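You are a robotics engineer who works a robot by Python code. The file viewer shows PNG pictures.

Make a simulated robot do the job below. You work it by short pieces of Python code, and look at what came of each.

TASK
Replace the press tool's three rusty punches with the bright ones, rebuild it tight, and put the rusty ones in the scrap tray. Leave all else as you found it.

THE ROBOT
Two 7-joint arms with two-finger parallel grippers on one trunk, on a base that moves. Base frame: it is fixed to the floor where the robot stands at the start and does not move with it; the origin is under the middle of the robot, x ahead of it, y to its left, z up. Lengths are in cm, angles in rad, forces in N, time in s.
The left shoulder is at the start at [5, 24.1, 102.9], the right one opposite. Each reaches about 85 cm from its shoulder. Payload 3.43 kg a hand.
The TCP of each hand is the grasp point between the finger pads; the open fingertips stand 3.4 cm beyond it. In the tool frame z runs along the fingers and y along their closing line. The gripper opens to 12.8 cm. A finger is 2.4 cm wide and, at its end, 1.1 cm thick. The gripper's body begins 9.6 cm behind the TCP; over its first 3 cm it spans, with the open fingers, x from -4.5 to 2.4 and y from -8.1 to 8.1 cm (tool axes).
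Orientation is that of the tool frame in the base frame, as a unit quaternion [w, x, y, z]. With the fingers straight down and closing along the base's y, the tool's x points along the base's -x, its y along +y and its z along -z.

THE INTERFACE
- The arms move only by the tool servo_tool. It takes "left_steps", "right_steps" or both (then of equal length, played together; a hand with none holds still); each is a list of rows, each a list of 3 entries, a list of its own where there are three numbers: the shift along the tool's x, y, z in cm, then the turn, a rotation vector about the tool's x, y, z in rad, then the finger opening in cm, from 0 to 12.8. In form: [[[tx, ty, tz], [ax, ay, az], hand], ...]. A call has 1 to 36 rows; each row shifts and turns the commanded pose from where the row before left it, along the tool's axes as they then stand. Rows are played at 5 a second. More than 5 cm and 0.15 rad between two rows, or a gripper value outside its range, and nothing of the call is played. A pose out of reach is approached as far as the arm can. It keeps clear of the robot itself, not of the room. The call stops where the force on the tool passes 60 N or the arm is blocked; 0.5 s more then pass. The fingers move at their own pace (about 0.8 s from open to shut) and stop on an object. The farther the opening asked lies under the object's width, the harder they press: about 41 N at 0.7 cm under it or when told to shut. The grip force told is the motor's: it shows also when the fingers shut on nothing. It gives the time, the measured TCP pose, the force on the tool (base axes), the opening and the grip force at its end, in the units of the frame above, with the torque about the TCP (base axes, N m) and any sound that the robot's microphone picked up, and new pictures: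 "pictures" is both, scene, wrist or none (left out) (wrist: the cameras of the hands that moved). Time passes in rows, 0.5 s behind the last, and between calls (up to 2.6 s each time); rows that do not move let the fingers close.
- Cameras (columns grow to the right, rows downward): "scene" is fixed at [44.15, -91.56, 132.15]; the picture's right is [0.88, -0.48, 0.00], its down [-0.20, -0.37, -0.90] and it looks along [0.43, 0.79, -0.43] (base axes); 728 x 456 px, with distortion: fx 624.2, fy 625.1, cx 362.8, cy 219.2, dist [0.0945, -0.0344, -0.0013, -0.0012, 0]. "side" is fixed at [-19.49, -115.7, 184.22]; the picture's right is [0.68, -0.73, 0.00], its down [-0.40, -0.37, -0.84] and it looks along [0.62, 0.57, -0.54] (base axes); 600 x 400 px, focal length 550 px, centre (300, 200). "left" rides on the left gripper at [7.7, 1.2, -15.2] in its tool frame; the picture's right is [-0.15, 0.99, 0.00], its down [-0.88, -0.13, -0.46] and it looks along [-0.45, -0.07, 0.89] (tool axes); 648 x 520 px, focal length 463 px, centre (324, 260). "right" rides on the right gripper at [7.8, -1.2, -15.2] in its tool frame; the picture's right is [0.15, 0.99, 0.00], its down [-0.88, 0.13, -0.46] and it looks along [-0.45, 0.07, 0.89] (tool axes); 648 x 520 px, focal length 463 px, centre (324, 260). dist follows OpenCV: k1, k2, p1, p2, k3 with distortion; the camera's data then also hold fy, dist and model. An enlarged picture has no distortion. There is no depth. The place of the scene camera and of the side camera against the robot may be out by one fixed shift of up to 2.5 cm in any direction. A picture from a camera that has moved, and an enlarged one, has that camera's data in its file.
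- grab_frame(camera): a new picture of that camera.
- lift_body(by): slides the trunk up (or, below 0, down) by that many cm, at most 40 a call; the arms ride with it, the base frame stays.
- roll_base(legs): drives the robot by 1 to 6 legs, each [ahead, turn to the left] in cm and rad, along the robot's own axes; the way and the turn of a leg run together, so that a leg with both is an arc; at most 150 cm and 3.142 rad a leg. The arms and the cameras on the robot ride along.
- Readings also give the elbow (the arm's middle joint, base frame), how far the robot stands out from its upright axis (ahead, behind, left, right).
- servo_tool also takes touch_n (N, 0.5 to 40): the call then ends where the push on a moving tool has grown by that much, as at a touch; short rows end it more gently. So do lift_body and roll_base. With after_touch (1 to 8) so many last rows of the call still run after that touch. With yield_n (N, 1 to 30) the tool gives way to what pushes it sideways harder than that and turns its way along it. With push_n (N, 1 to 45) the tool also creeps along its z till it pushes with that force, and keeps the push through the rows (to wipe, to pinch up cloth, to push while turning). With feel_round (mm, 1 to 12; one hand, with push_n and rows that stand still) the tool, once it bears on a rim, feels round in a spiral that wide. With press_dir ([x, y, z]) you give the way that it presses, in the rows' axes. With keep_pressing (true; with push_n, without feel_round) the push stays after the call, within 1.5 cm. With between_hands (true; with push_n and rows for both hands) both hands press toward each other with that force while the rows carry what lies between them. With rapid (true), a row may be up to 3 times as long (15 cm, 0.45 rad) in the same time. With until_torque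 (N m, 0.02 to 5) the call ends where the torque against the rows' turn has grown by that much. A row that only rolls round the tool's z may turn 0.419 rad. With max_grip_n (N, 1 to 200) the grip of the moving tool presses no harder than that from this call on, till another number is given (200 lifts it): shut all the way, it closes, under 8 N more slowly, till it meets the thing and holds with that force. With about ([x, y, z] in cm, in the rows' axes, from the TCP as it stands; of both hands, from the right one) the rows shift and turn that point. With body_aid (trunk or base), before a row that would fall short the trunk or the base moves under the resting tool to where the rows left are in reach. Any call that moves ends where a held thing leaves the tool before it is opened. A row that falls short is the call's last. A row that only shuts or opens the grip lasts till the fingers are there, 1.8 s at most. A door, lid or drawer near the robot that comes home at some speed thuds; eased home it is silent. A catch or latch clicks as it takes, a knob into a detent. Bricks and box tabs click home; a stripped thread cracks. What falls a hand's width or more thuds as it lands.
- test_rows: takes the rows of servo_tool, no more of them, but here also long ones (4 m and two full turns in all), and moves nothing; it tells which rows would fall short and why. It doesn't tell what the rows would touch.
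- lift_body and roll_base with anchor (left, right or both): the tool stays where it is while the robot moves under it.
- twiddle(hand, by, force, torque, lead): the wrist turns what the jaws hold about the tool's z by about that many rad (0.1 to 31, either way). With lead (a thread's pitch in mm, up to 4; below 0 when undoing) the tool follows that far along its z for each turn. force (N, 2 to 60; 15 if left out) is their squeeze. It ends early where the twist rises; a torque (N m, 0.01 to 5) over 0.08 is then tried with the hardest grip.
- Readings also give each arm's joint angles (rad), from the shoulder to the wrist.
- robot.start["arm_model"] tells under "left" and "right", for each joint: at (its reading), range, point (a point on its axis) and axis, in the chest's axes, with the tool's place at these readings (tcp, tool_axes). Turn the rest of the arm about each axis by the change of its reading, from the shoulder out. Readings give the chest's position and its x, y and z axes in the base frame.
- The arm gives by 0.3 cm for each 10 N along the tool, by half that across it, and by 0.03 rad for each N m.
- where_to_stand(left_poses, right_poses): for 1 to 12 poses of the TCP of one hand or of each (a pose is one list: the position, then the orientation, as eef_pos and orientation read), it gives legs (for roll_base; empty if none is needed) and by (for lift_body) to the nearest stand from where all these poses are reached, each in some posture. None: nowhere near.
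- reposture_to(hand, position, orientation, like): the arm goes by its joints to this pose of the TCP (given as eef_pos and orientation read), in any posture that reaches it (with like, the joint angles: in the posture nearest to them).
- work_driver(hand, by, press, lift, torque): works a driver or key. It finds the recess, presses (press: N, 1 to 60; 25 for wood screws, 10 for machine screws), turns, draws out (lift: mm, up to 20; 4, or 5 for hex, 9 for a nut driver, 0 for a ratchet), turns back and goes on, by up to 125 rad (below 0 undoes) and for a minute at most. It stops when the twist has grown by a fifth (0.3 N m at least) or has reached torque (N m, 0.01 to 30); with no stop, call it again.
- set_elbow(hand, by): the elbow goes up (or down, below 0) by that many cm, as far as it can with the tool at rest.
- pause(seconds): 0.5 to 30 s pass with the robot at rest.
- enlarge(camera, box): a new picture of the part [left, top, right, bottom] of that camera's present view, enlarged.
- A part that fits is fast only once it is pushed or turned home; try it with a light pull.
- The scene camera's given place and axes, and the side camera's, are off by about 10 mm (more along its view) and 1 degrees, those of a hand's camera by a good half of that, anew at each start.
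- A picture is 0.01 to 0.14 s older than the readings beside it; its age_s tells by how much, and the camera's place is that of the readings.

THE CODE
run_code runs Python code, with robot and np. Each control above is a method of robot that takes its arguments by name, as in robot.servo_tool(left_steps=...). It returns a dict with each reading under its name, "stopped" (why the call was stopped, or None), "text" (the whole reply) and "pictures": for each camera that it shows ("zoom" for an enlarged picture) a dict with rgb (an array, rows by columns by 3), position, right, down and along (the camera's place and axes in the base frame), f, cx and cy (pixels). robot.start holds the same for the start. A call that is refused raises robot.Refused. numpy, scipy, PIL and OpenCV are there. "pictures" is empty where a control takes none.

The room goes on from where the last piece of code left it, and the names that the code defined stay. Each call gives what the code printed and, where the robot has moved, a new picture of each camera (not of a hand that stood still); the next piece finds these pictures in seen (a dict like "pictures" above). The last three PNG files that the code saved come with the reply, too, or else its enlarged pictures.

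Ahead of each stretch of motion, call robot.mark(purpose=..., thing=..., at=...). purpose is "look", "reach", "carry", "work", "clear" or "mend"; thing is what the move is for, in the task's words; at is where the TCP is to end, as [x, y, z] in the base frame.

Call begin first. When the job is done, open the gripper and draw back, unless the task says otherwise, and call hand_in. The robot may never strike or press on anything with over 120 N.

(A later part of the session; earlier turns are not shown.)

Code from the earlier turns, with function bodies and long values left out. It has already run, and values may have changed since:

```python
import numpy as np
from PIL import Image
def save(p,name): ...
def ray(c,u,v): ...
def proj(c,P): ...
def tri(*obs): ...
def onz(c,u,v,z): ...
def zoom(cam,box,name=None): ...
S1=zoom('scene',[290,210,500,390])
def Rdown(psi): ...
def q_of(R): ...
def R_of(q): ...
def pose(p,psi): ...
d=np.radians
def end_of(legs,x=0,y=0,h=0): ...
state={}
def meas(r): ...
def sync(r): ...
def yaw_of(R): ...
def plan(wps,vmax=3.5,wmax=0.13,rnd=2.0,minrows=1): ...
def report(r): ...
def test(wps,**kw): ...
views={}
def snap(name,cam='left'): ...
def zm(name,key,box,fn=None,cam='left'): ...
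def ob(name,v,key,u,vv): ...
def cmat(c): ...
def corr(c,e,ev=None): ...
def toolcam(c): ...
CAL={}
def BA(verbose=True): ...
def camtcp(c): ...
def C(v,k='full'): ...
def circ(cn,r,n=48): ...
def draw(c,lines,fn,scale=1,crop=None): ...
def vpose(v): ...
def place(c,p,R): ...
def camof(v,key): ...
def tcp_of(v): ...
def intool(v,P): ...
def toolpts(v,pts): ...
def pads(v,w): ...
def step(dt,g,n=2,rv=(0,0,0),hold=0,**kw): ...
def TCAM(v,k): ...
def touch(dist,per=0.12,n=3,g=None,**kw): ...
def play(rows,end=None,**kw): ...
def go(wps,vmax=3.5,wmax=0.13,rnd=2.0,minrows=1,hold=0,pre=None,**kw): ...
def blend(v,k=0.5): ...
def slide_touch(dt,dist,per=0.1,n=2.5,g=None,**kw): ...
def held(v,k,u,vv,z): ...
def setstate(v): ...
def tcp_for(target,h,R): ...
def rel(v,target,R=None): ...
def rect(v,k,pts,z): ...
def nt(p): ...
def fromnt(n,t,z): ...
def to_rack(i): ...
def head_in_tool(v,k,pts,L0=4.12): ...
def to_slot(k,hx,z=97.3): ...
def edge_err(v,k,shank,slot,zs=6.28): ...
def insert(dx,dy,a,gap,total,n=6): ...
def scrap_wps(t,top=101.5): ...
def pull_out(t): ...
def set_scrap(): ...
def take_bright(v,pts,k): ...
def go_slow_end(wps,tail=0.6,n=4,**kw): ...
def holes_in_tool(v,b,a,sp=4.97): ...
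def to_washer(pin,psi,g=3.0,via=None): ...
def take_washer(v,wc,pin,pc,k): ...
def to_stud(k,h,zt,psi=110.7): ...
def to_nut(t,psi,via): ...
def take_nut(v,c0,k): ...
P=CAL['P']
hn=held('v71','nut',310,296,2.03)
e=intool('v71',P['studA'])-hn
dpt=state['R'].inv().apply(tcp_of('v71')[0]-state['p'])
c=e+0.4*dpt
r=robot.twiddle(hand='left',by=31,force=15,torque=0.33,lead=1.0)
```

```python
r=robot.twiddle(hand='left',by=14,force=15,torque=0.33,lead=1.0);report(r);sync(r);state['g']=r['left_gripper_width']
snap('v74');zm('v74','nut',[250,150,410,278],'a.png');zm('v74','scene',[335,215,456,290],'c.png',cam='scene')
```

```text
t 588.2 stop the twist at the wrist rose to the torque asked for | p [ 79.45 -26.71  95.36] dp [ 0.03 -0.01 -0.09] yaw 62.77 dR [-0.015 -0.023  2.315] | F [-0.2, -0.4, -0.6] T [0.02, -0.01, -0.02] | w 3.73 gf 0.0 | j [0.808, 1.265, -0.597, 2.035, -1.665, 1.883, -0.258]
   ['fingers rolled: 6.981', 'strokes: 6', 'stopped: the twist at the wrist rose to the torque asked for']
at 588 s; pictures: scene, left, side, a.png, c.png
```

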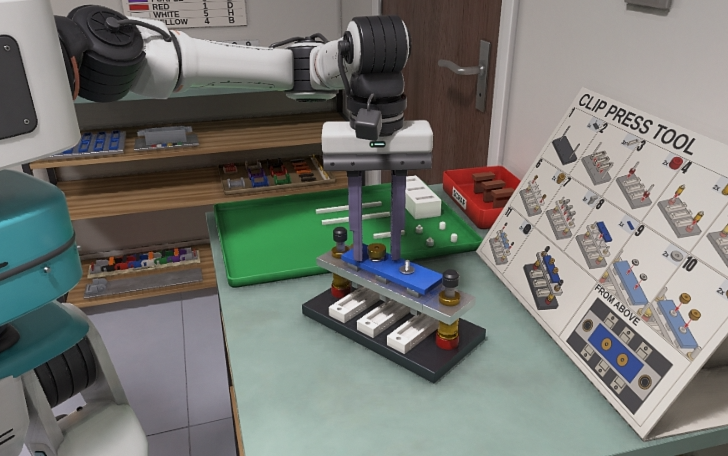

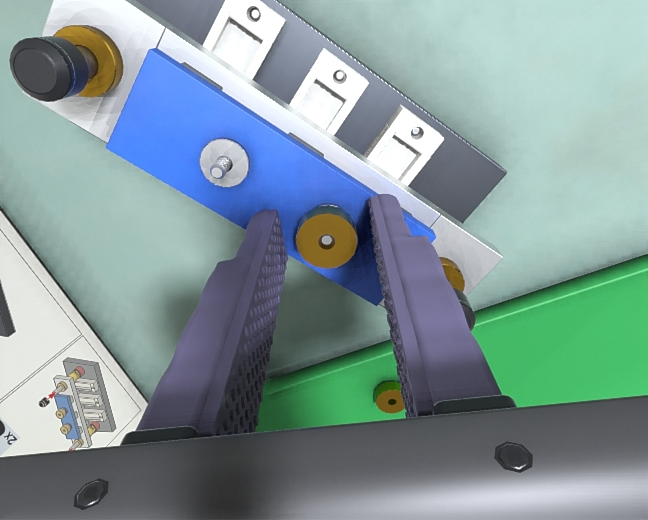

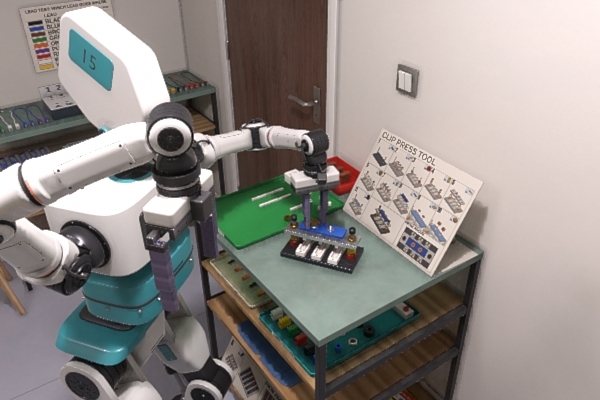

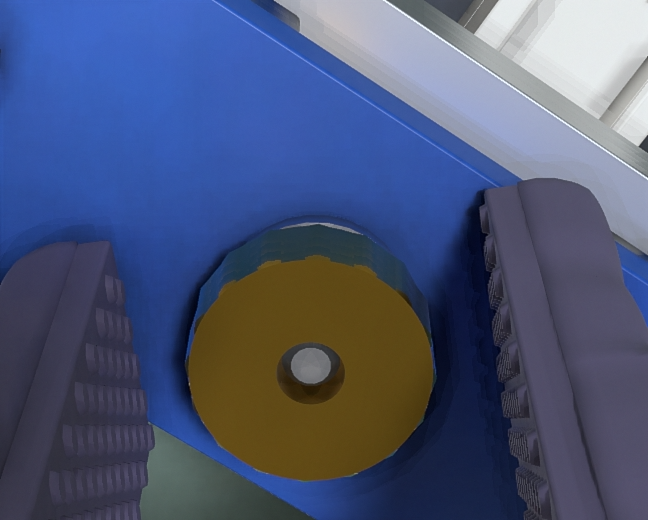

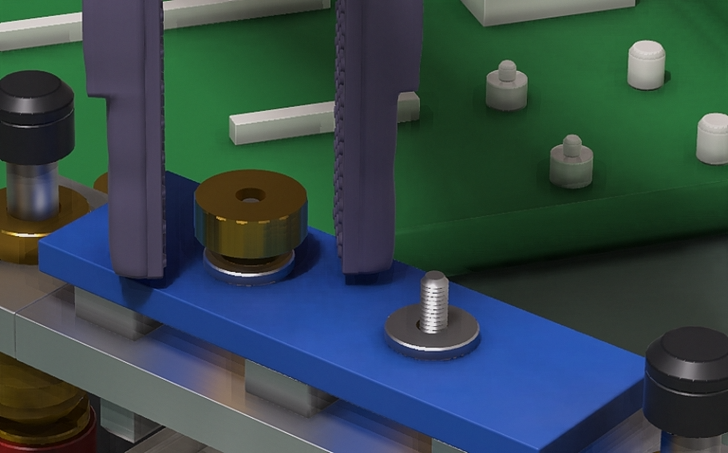

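```python
p,R=vpose('v74');state.update(p=p,R=R);print((R*Rdown(yaw_of(R)).inv()).as_rotvec())
t=CAL['P']['pnutB']
robot.mark(purpose='reach',thing='second thumb nut',at=[t[0],t[1],85.87])
r=go_slow_end([([p[0],p[1],100.0],None,3.73),([t[0]-1,t[1]-4,99],Rdown(d(105)),3.73),([t[0],t[1],93],Rdown(d(112)),3.73),([t[0],t[1],87.9],None,3.73)],rnd=2.2,tail=0.9,n=3)
snap('v75');zm('v75','nut',[250,150,410,278],'a.png');zm('v75','scene',[335,215,456,290],'c.png',cam='scene')
```

```text
[ 0.01 -0.01 -0.  ]
t 591.5 stop None | p [86.   -9.15 87.9 ] dp [ 0.017 -0.055  0.   ] yaw 111.76 dR [-0.004  0.005 -0.004] | F [0.1, 0.0, 0.5] T [0.0, 0.04, 0.01] | w 3.73 gf 0.1 | j [0.819, 2.005, -1.218, 2.107, -1.478, 1.124, 0.084]
   ["left joints allow a turn about the tool's z of: [2.967, -2.793]"]
at 592 s; pictures: scene, left, side, a.png, c.png
```

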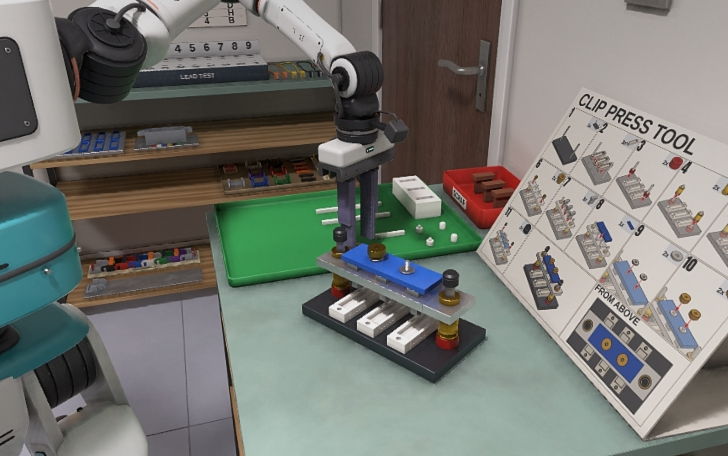

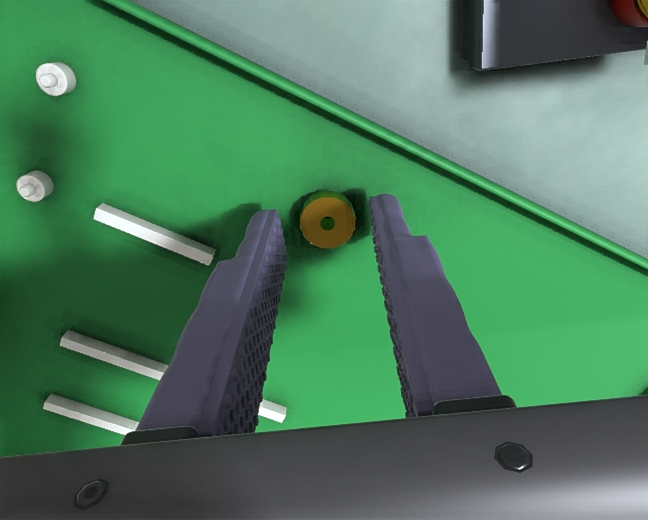

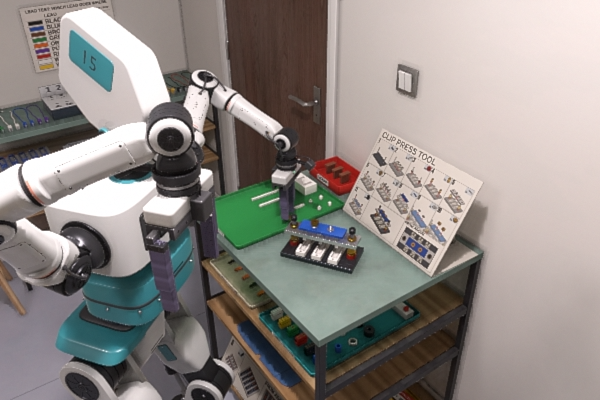

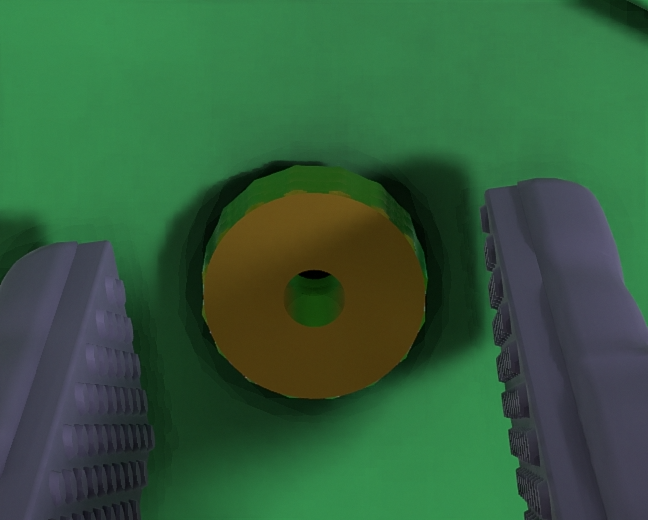

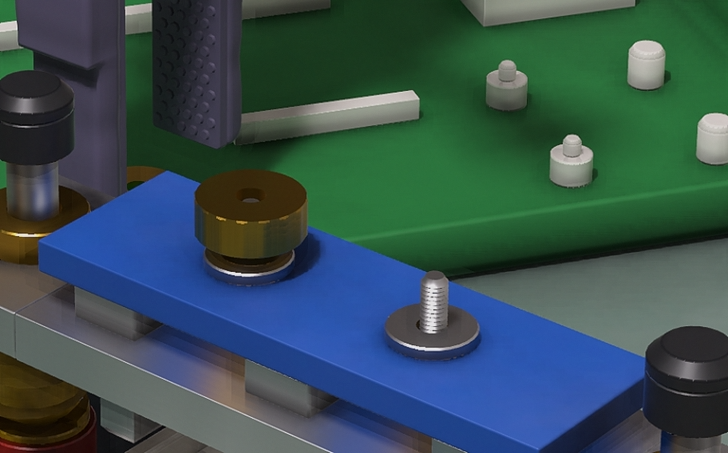

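```python
take_nut('v75',(314.5,298),'studB')
snap('v76');zm('v76','nut',[270,190,390,286],'c.png')
r=to_stud('studB',[-0.04,0,0],96.95)
snap('v77');zm('v77','nut',[270,190,390,286],'a.png');zm('v77','all',[240,10,420,380]);zm('v77','cap',[235,10,385,130],'b.png');zm('v77','nA',[285,275,405,371],'c.png')
```

```text
[-0.05   0.006  4.11 ] [0.116 0.075 0.04 ]
t 592.9 stop None | p [86.05 -9.   85.96] dp [0.102 0.105 0.066] yaw 111.76 dR [-0.001  0.006 -0.004] | F [0.5, 0.6, 0.1] T [0.02, 0.02, -0.01] | w 3.56 gf 0.1 | j [0.794, 1.976, -1.258, 2.093, -1.515, 1.07, 0.099]
   ["left joints allow a turn about the tool's z of: [2.967, -2.793]"]
t 594.3 stop None | p [86.   -9.09 86.01] dp [0.052 0.015 0.116] yaw 111.76 dR [ 0.006  0.001 -0.004] | F [0.5, 0.1, -0.3] T [-0.01, 0.02, -0.02] | w 2.39 gf 19.9 | j [0.792, 1.974, -1.251, 2.098, -1.522, 1.08, 0.108]
   ["left joints allow a turn about the tool's z of: [2.967, -2.793]"]
t 597.8 stop None | p [ 81.11 -31.42  97.03] dp [-0.098  0.027  0.08 ] yaw 110.78 dR [0.001 0.002 0.001] | F [0.0, -0.5, -0.9] T [0.0, -0.03, 0.04] | w 2.39 gf 19.0 | j [1.206, 1.189, -0.979, 1.843, -1.634, 1.848, 0.538]
   ["left joints allow a turn about the tool's z of: [3.491, -2.443]"]
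at 598 s; pictures: scene, left, side, a.png, b.png, c.png
```

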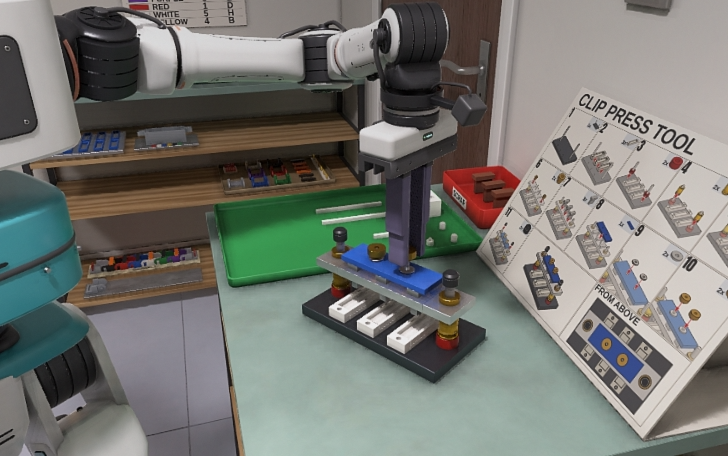

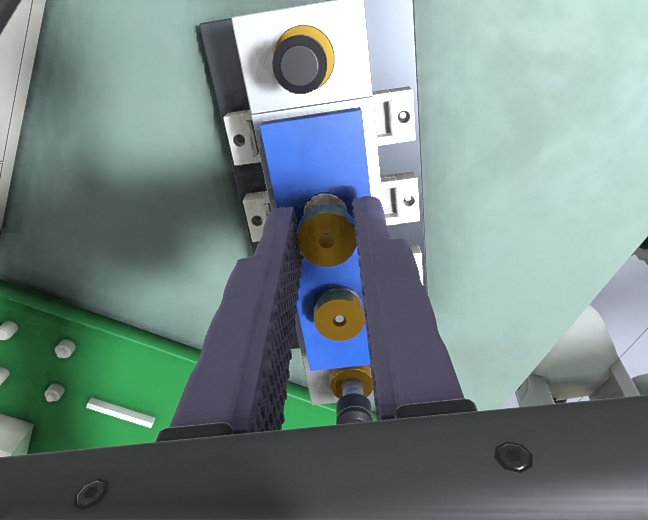

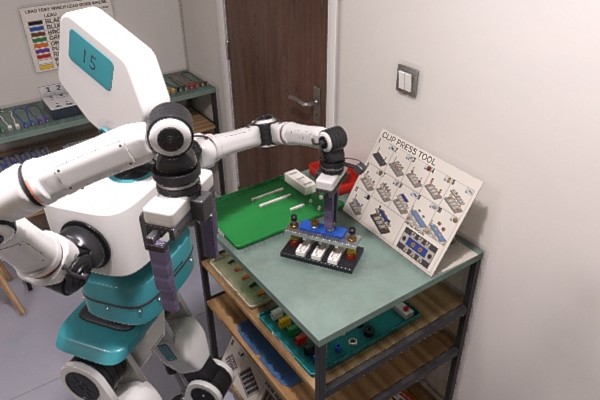

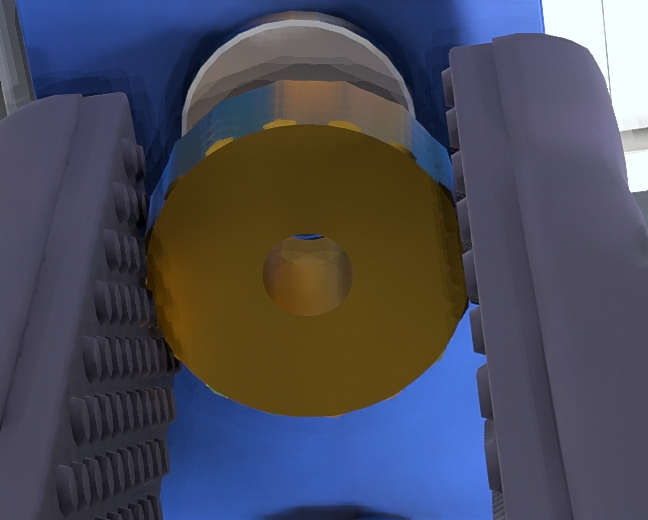

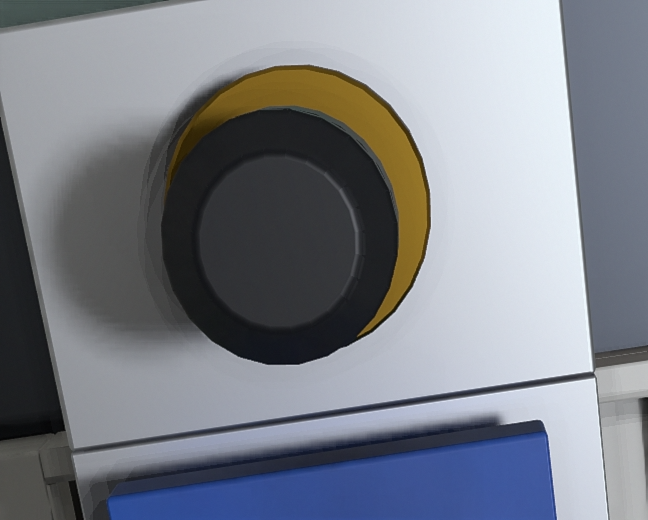

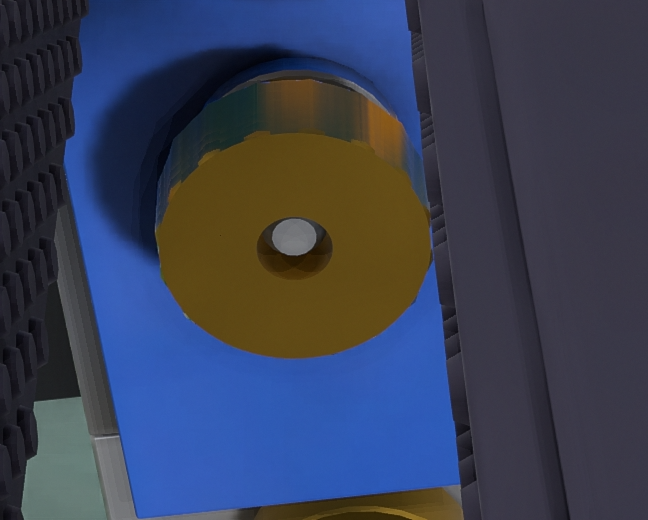

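```python
ob('studA','v77','nA',293.5,236.5);ob('capB','v77','cap',278,242);BA(False);P=CAL['P']
zz=vpose('v76')[0][2]-83.77;hn=held('v77','nut',307.5,275,zz);e=intool('v77',P['studB'])-hn;dpt=state['R'].inv().apply(tcp_of('v77')[0]-state['p']);print(zz,hn,e,dpt)
c=e+0.4*dpt
robot.mark(purpose='work',thing='second thumb nut',at=[81.19,-31.4,95.5])
r=slide_touch(c,1.6,per=0.1,n=4)
snap('v78');zm('v78','nut',[270,190,390,286],'a.png');zm('v78','scene',[335,215,456,290],'c.png',cam='scene')
```

```text
2.246499440833375 [-0.033 -0.007  2.246] [ 0.091 -0.106  1.587] [-0.093  0.104 -0.032]
t 600.6 stop stopped in row 12 (left hand): the force on the tool changed by as much as was asked; the commanded pose now lies on the row's line, as far along as the tool got | p [ 81.31 -31.42  95.96] dp [0.024 0.054 0.61 ] yaw 110.78 dR [ 0.002 -0.001  0.001] | F [-0.8, -0.9, 0.6] T [0.03, -0.01, 0.0] | w 2.39 gf 20.1 | j [1.185, 1.192, -0.988, 1.841, -1.648, 1.822, 0.531]
   ["left joints allow a turn about the tool's z of: [3.491, -2.443]", "stopped in row 12 (left hand): the force on the tool changed by as much as was asked; the commanded pose now lies on the row's line, as far along as the tool got"]
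at 601 s; pictures: scene, left, side, a.png, c.png
```

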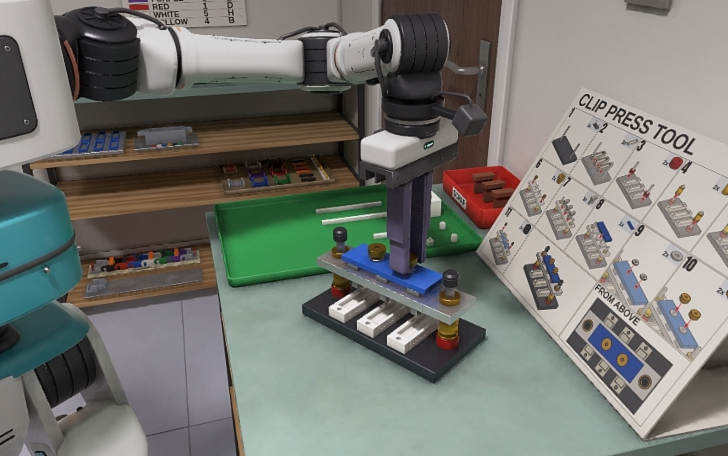

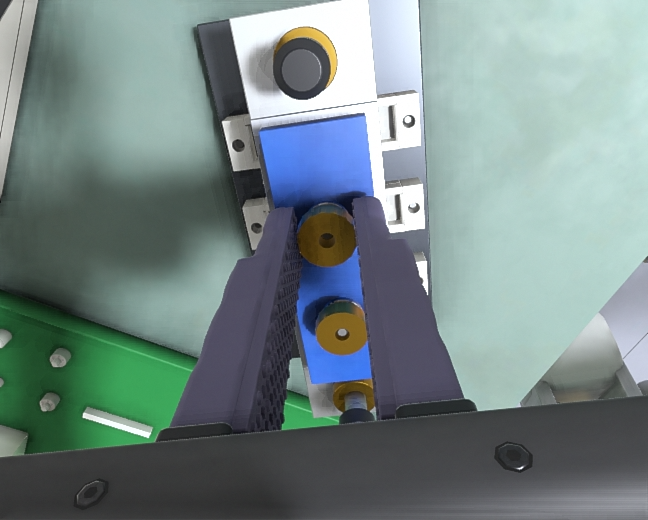

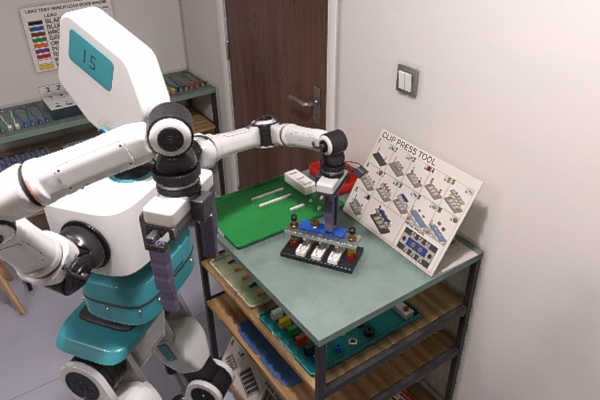

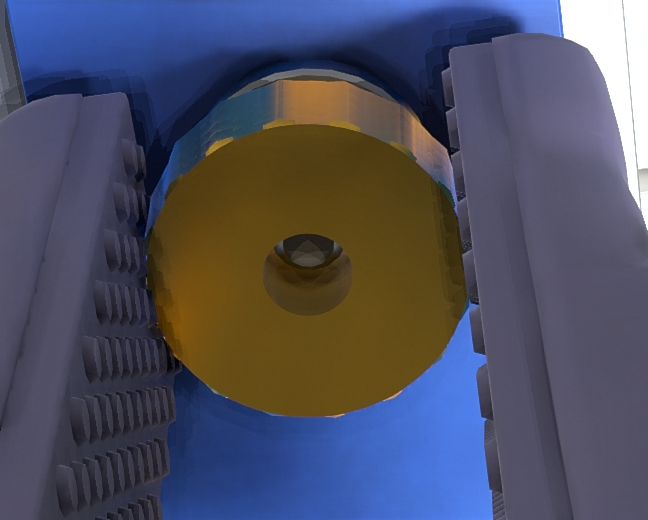

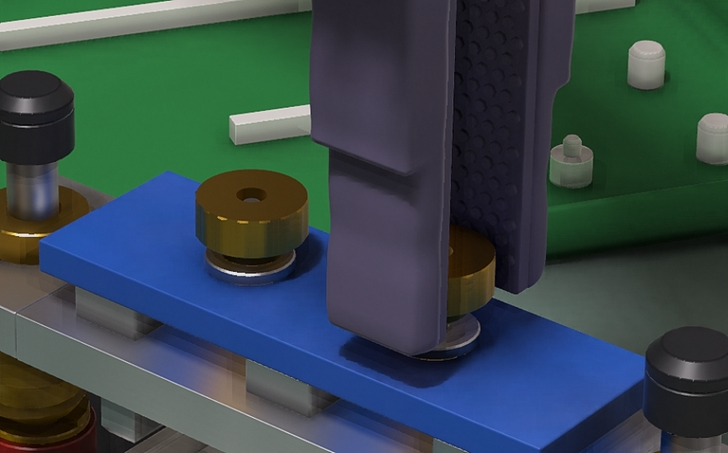

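```python
r=robot.twiddle(hand='left',by=31,force=15,torque=0.33,lead=1.0);report(r);sync(r);state['g']=r['left_gripper_width']
snap('v79');zm('v79','nut',[250,150,410,278],'a.png');zm('v79','scene',[335,215,456,290],'c.png',cam='scene')
```

```text
t 660.8 stop None | p [ 81.32 -31.36  95.7 ] dp [ 0.034  0.114 -0.26 ] yaw -70.05 dR [ 0.01  -0.007  3.128] | F [0.0, -0.4, 0.1] T [0.02, -0.02, 0.01] | w 3.77 gf 0.1 | j [1.061, 1.155, -0.834, 1.836, -1.691, 1.878, -2.635]
   ['fingers rolled: 18.85', 'strokes: 7']
at 661 s; pictures: scene, left, side, a.png, c.png
```

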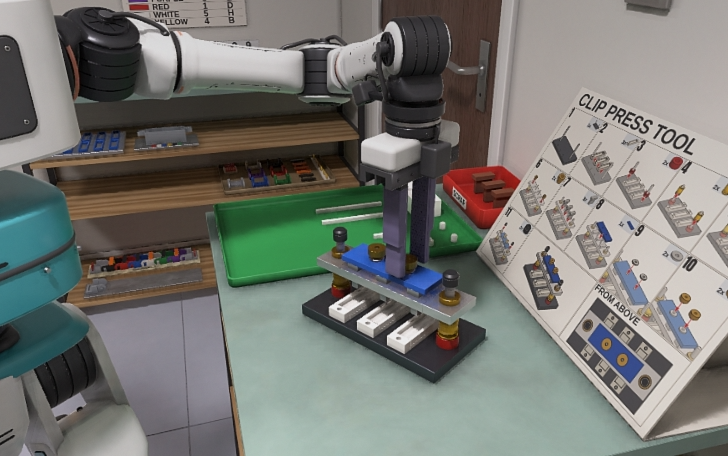

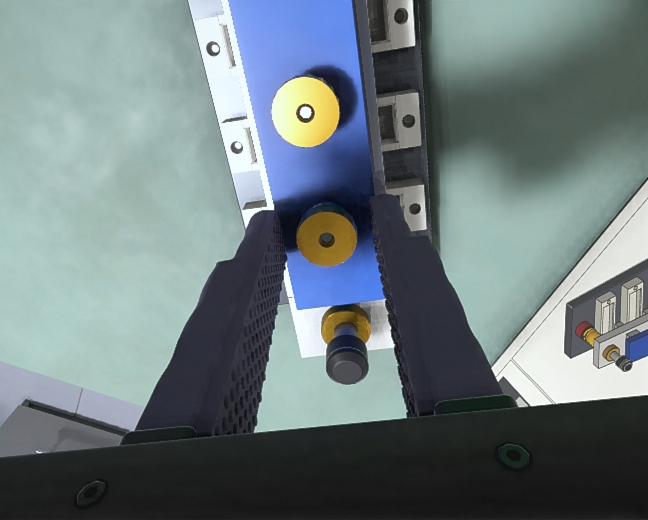

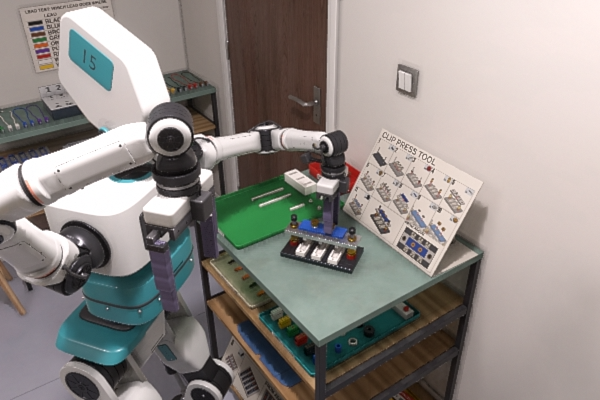

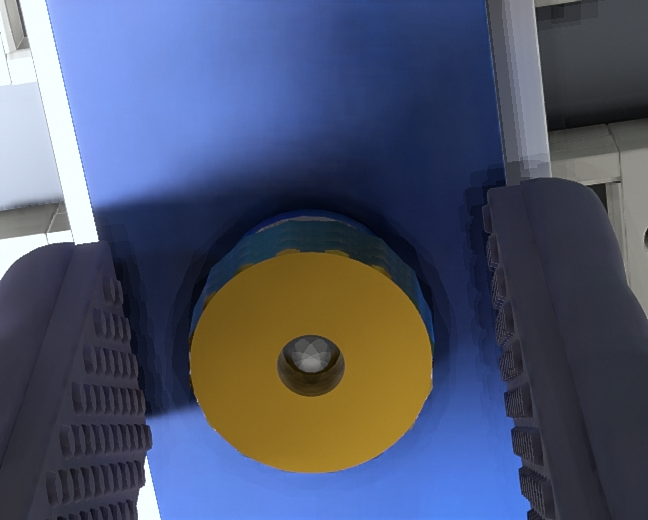

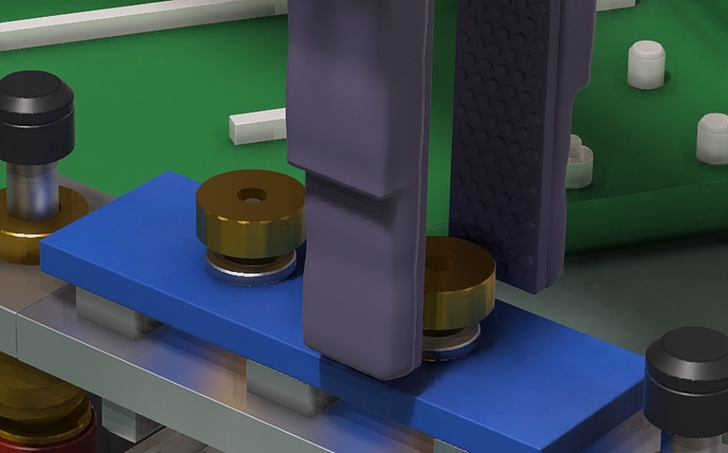

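```python
r=robot.twiddle(hand='left',by=14,force=15,torque=0.33,lead=1.0);report(r);sync(r);state['g']=r['left_gripper_width']
snap('v80');zm('v80','nut',[250,150,410,278],'a.png');zm('v80','scene',[335,215,456,290],'c.png',cam='scene')
```

```text
t 716.6 stop the twist at the wrist rose to the torque asked for | p [ 81.28 -31.4   95.66] dp [-0.04 -0.04 -0.04] yaw 57.74 dR [ 0.015 -0.016  2.23 ] | F [-0.4, 0.2, -0.5] T [0.01, -0.01, 0.03] | w 3.72 gf 0.2 | j [1.009, 1.129, -0.761, 1.836, -1.721, 1.915, -0.407]
   ['fingers rolled: 6.981', 'strokes: 6', 'stopped: the twist at the wrist rose to the torque asked for']
at 717 s; pictures: scene, left, side, a.png, c.png
```

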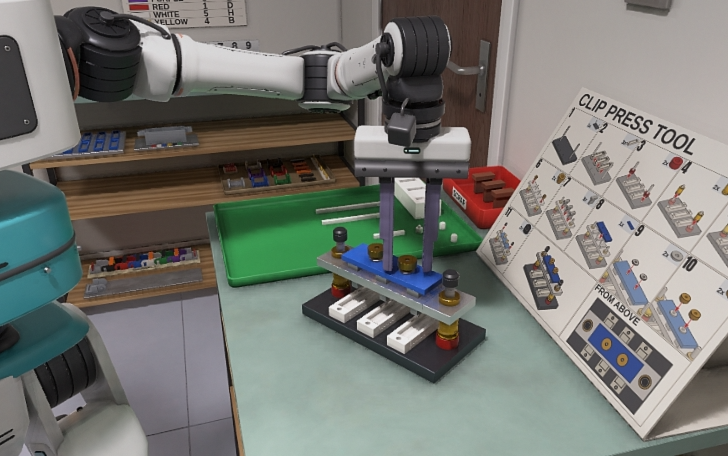

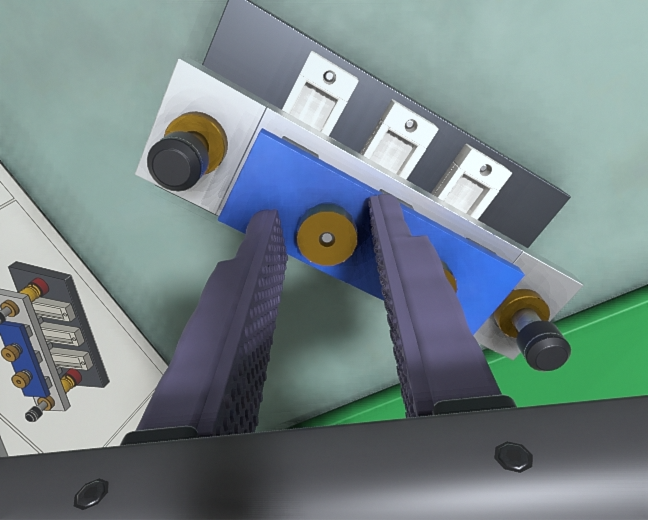

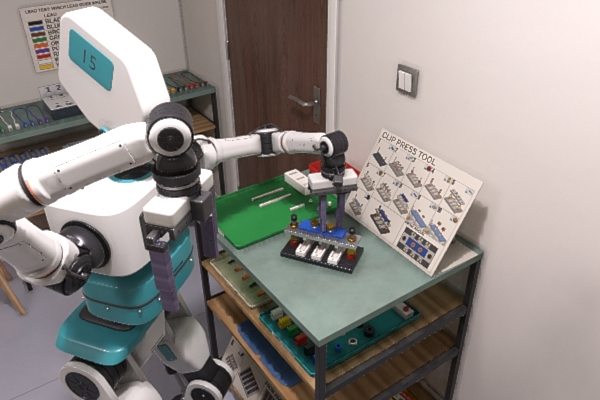

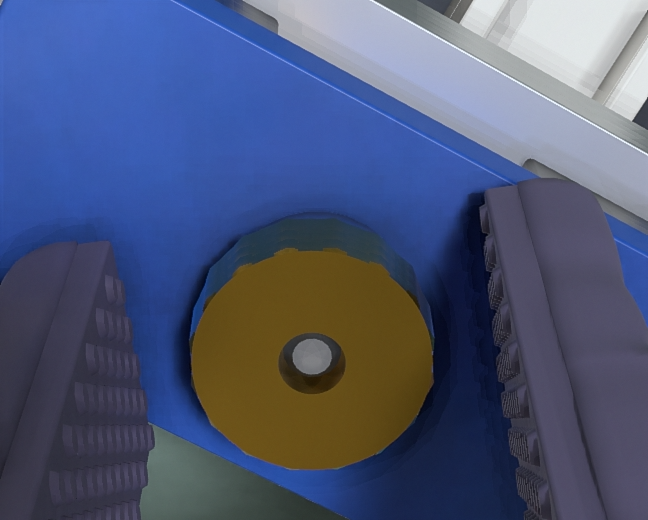

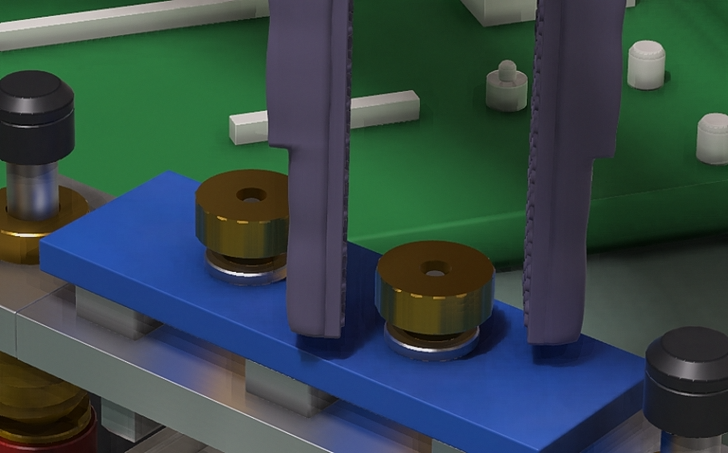

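```python
p,R=vpose('v80');state.update(p=p,R=R)
robot.mark(purpose='clear',thing='press tool',at=[73,-31,112])
r=go([([p[0],p[1],103],None,3.72),([73,-31,112],Rdown(d(58)),12.8)],rnd=2.5)
snap('v81')
e1=zoom('scene',[290,210,500,390]);e2=zoom('scene',[350,150,540,260],'b.png');e3=zoom('side',[270,205,375,280],'c.png')
Image.fromarray(np.vstack([S1['rgb'],e1['rgb']]).astype(np.uint8)).save('a.png')
```

```text
t 718.6 stop None | p [ 72.93 -30.87 111.94] dp [-0.07  0.13 -0.06] yaw 57.90 dR [ 0.003 -0.001 -0.002] | F [0.1, 0.1, 0.0] T [0.06, -0.04, 0.01] | w 12.79 gf 0.1 | j [1.92, 1.059, -1.349, 1.868, -1.225, 2.012, -0.086]
   ["left joints allow a turn about the tool's z of: [2.793, -3.142]"]
at 719 s; pictures: scene, left, side, b.png, c.png, a.png
```

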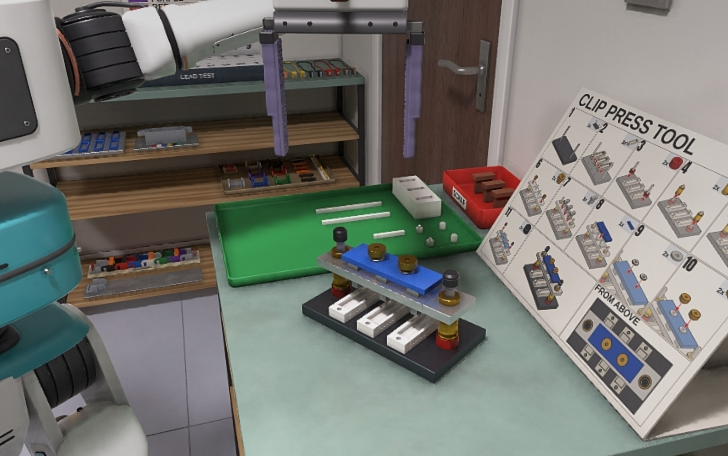

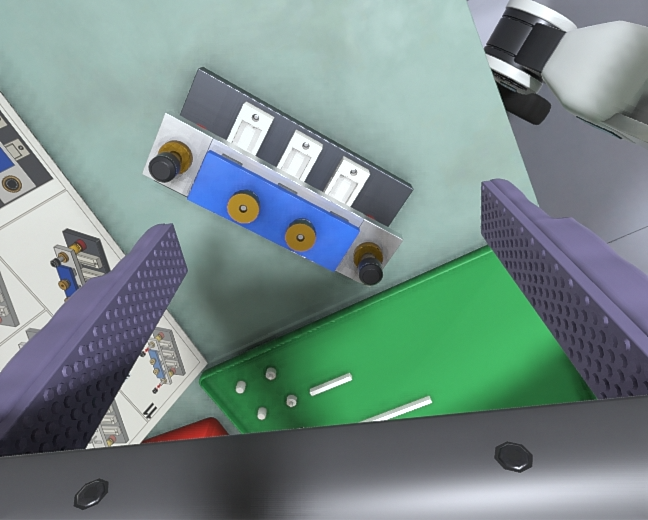

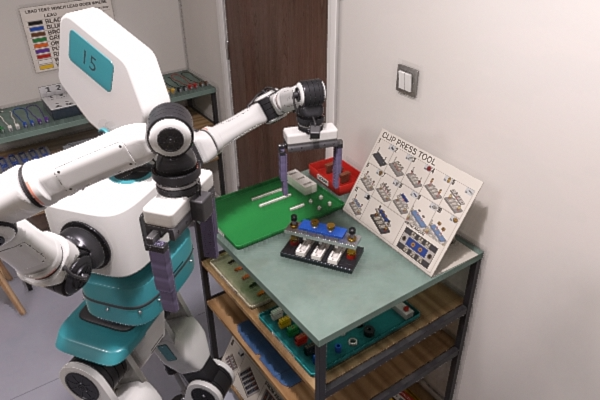

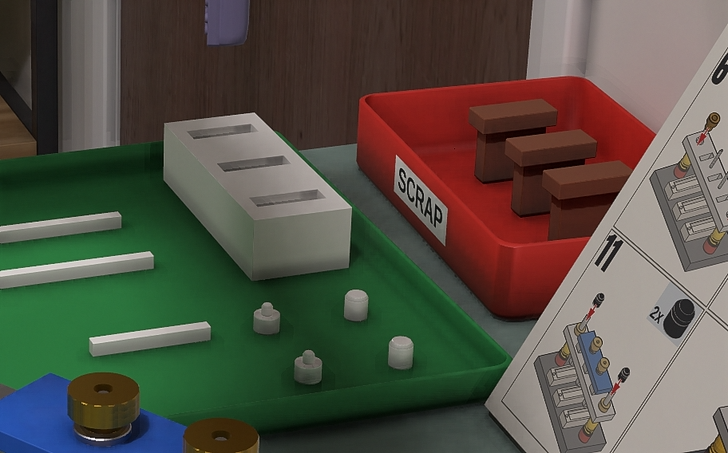

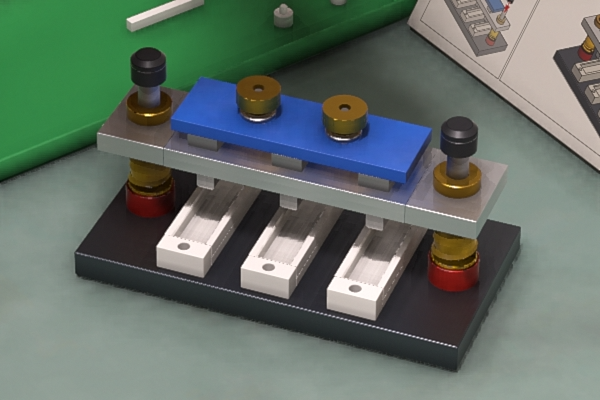

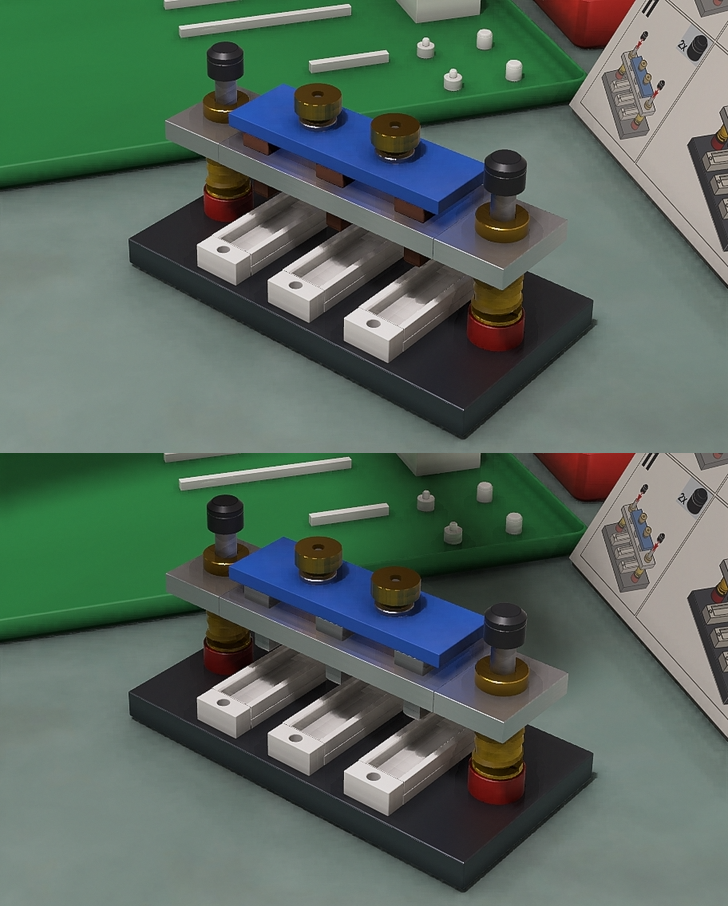

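Request:
hand_in()

```text
Handed in.
```

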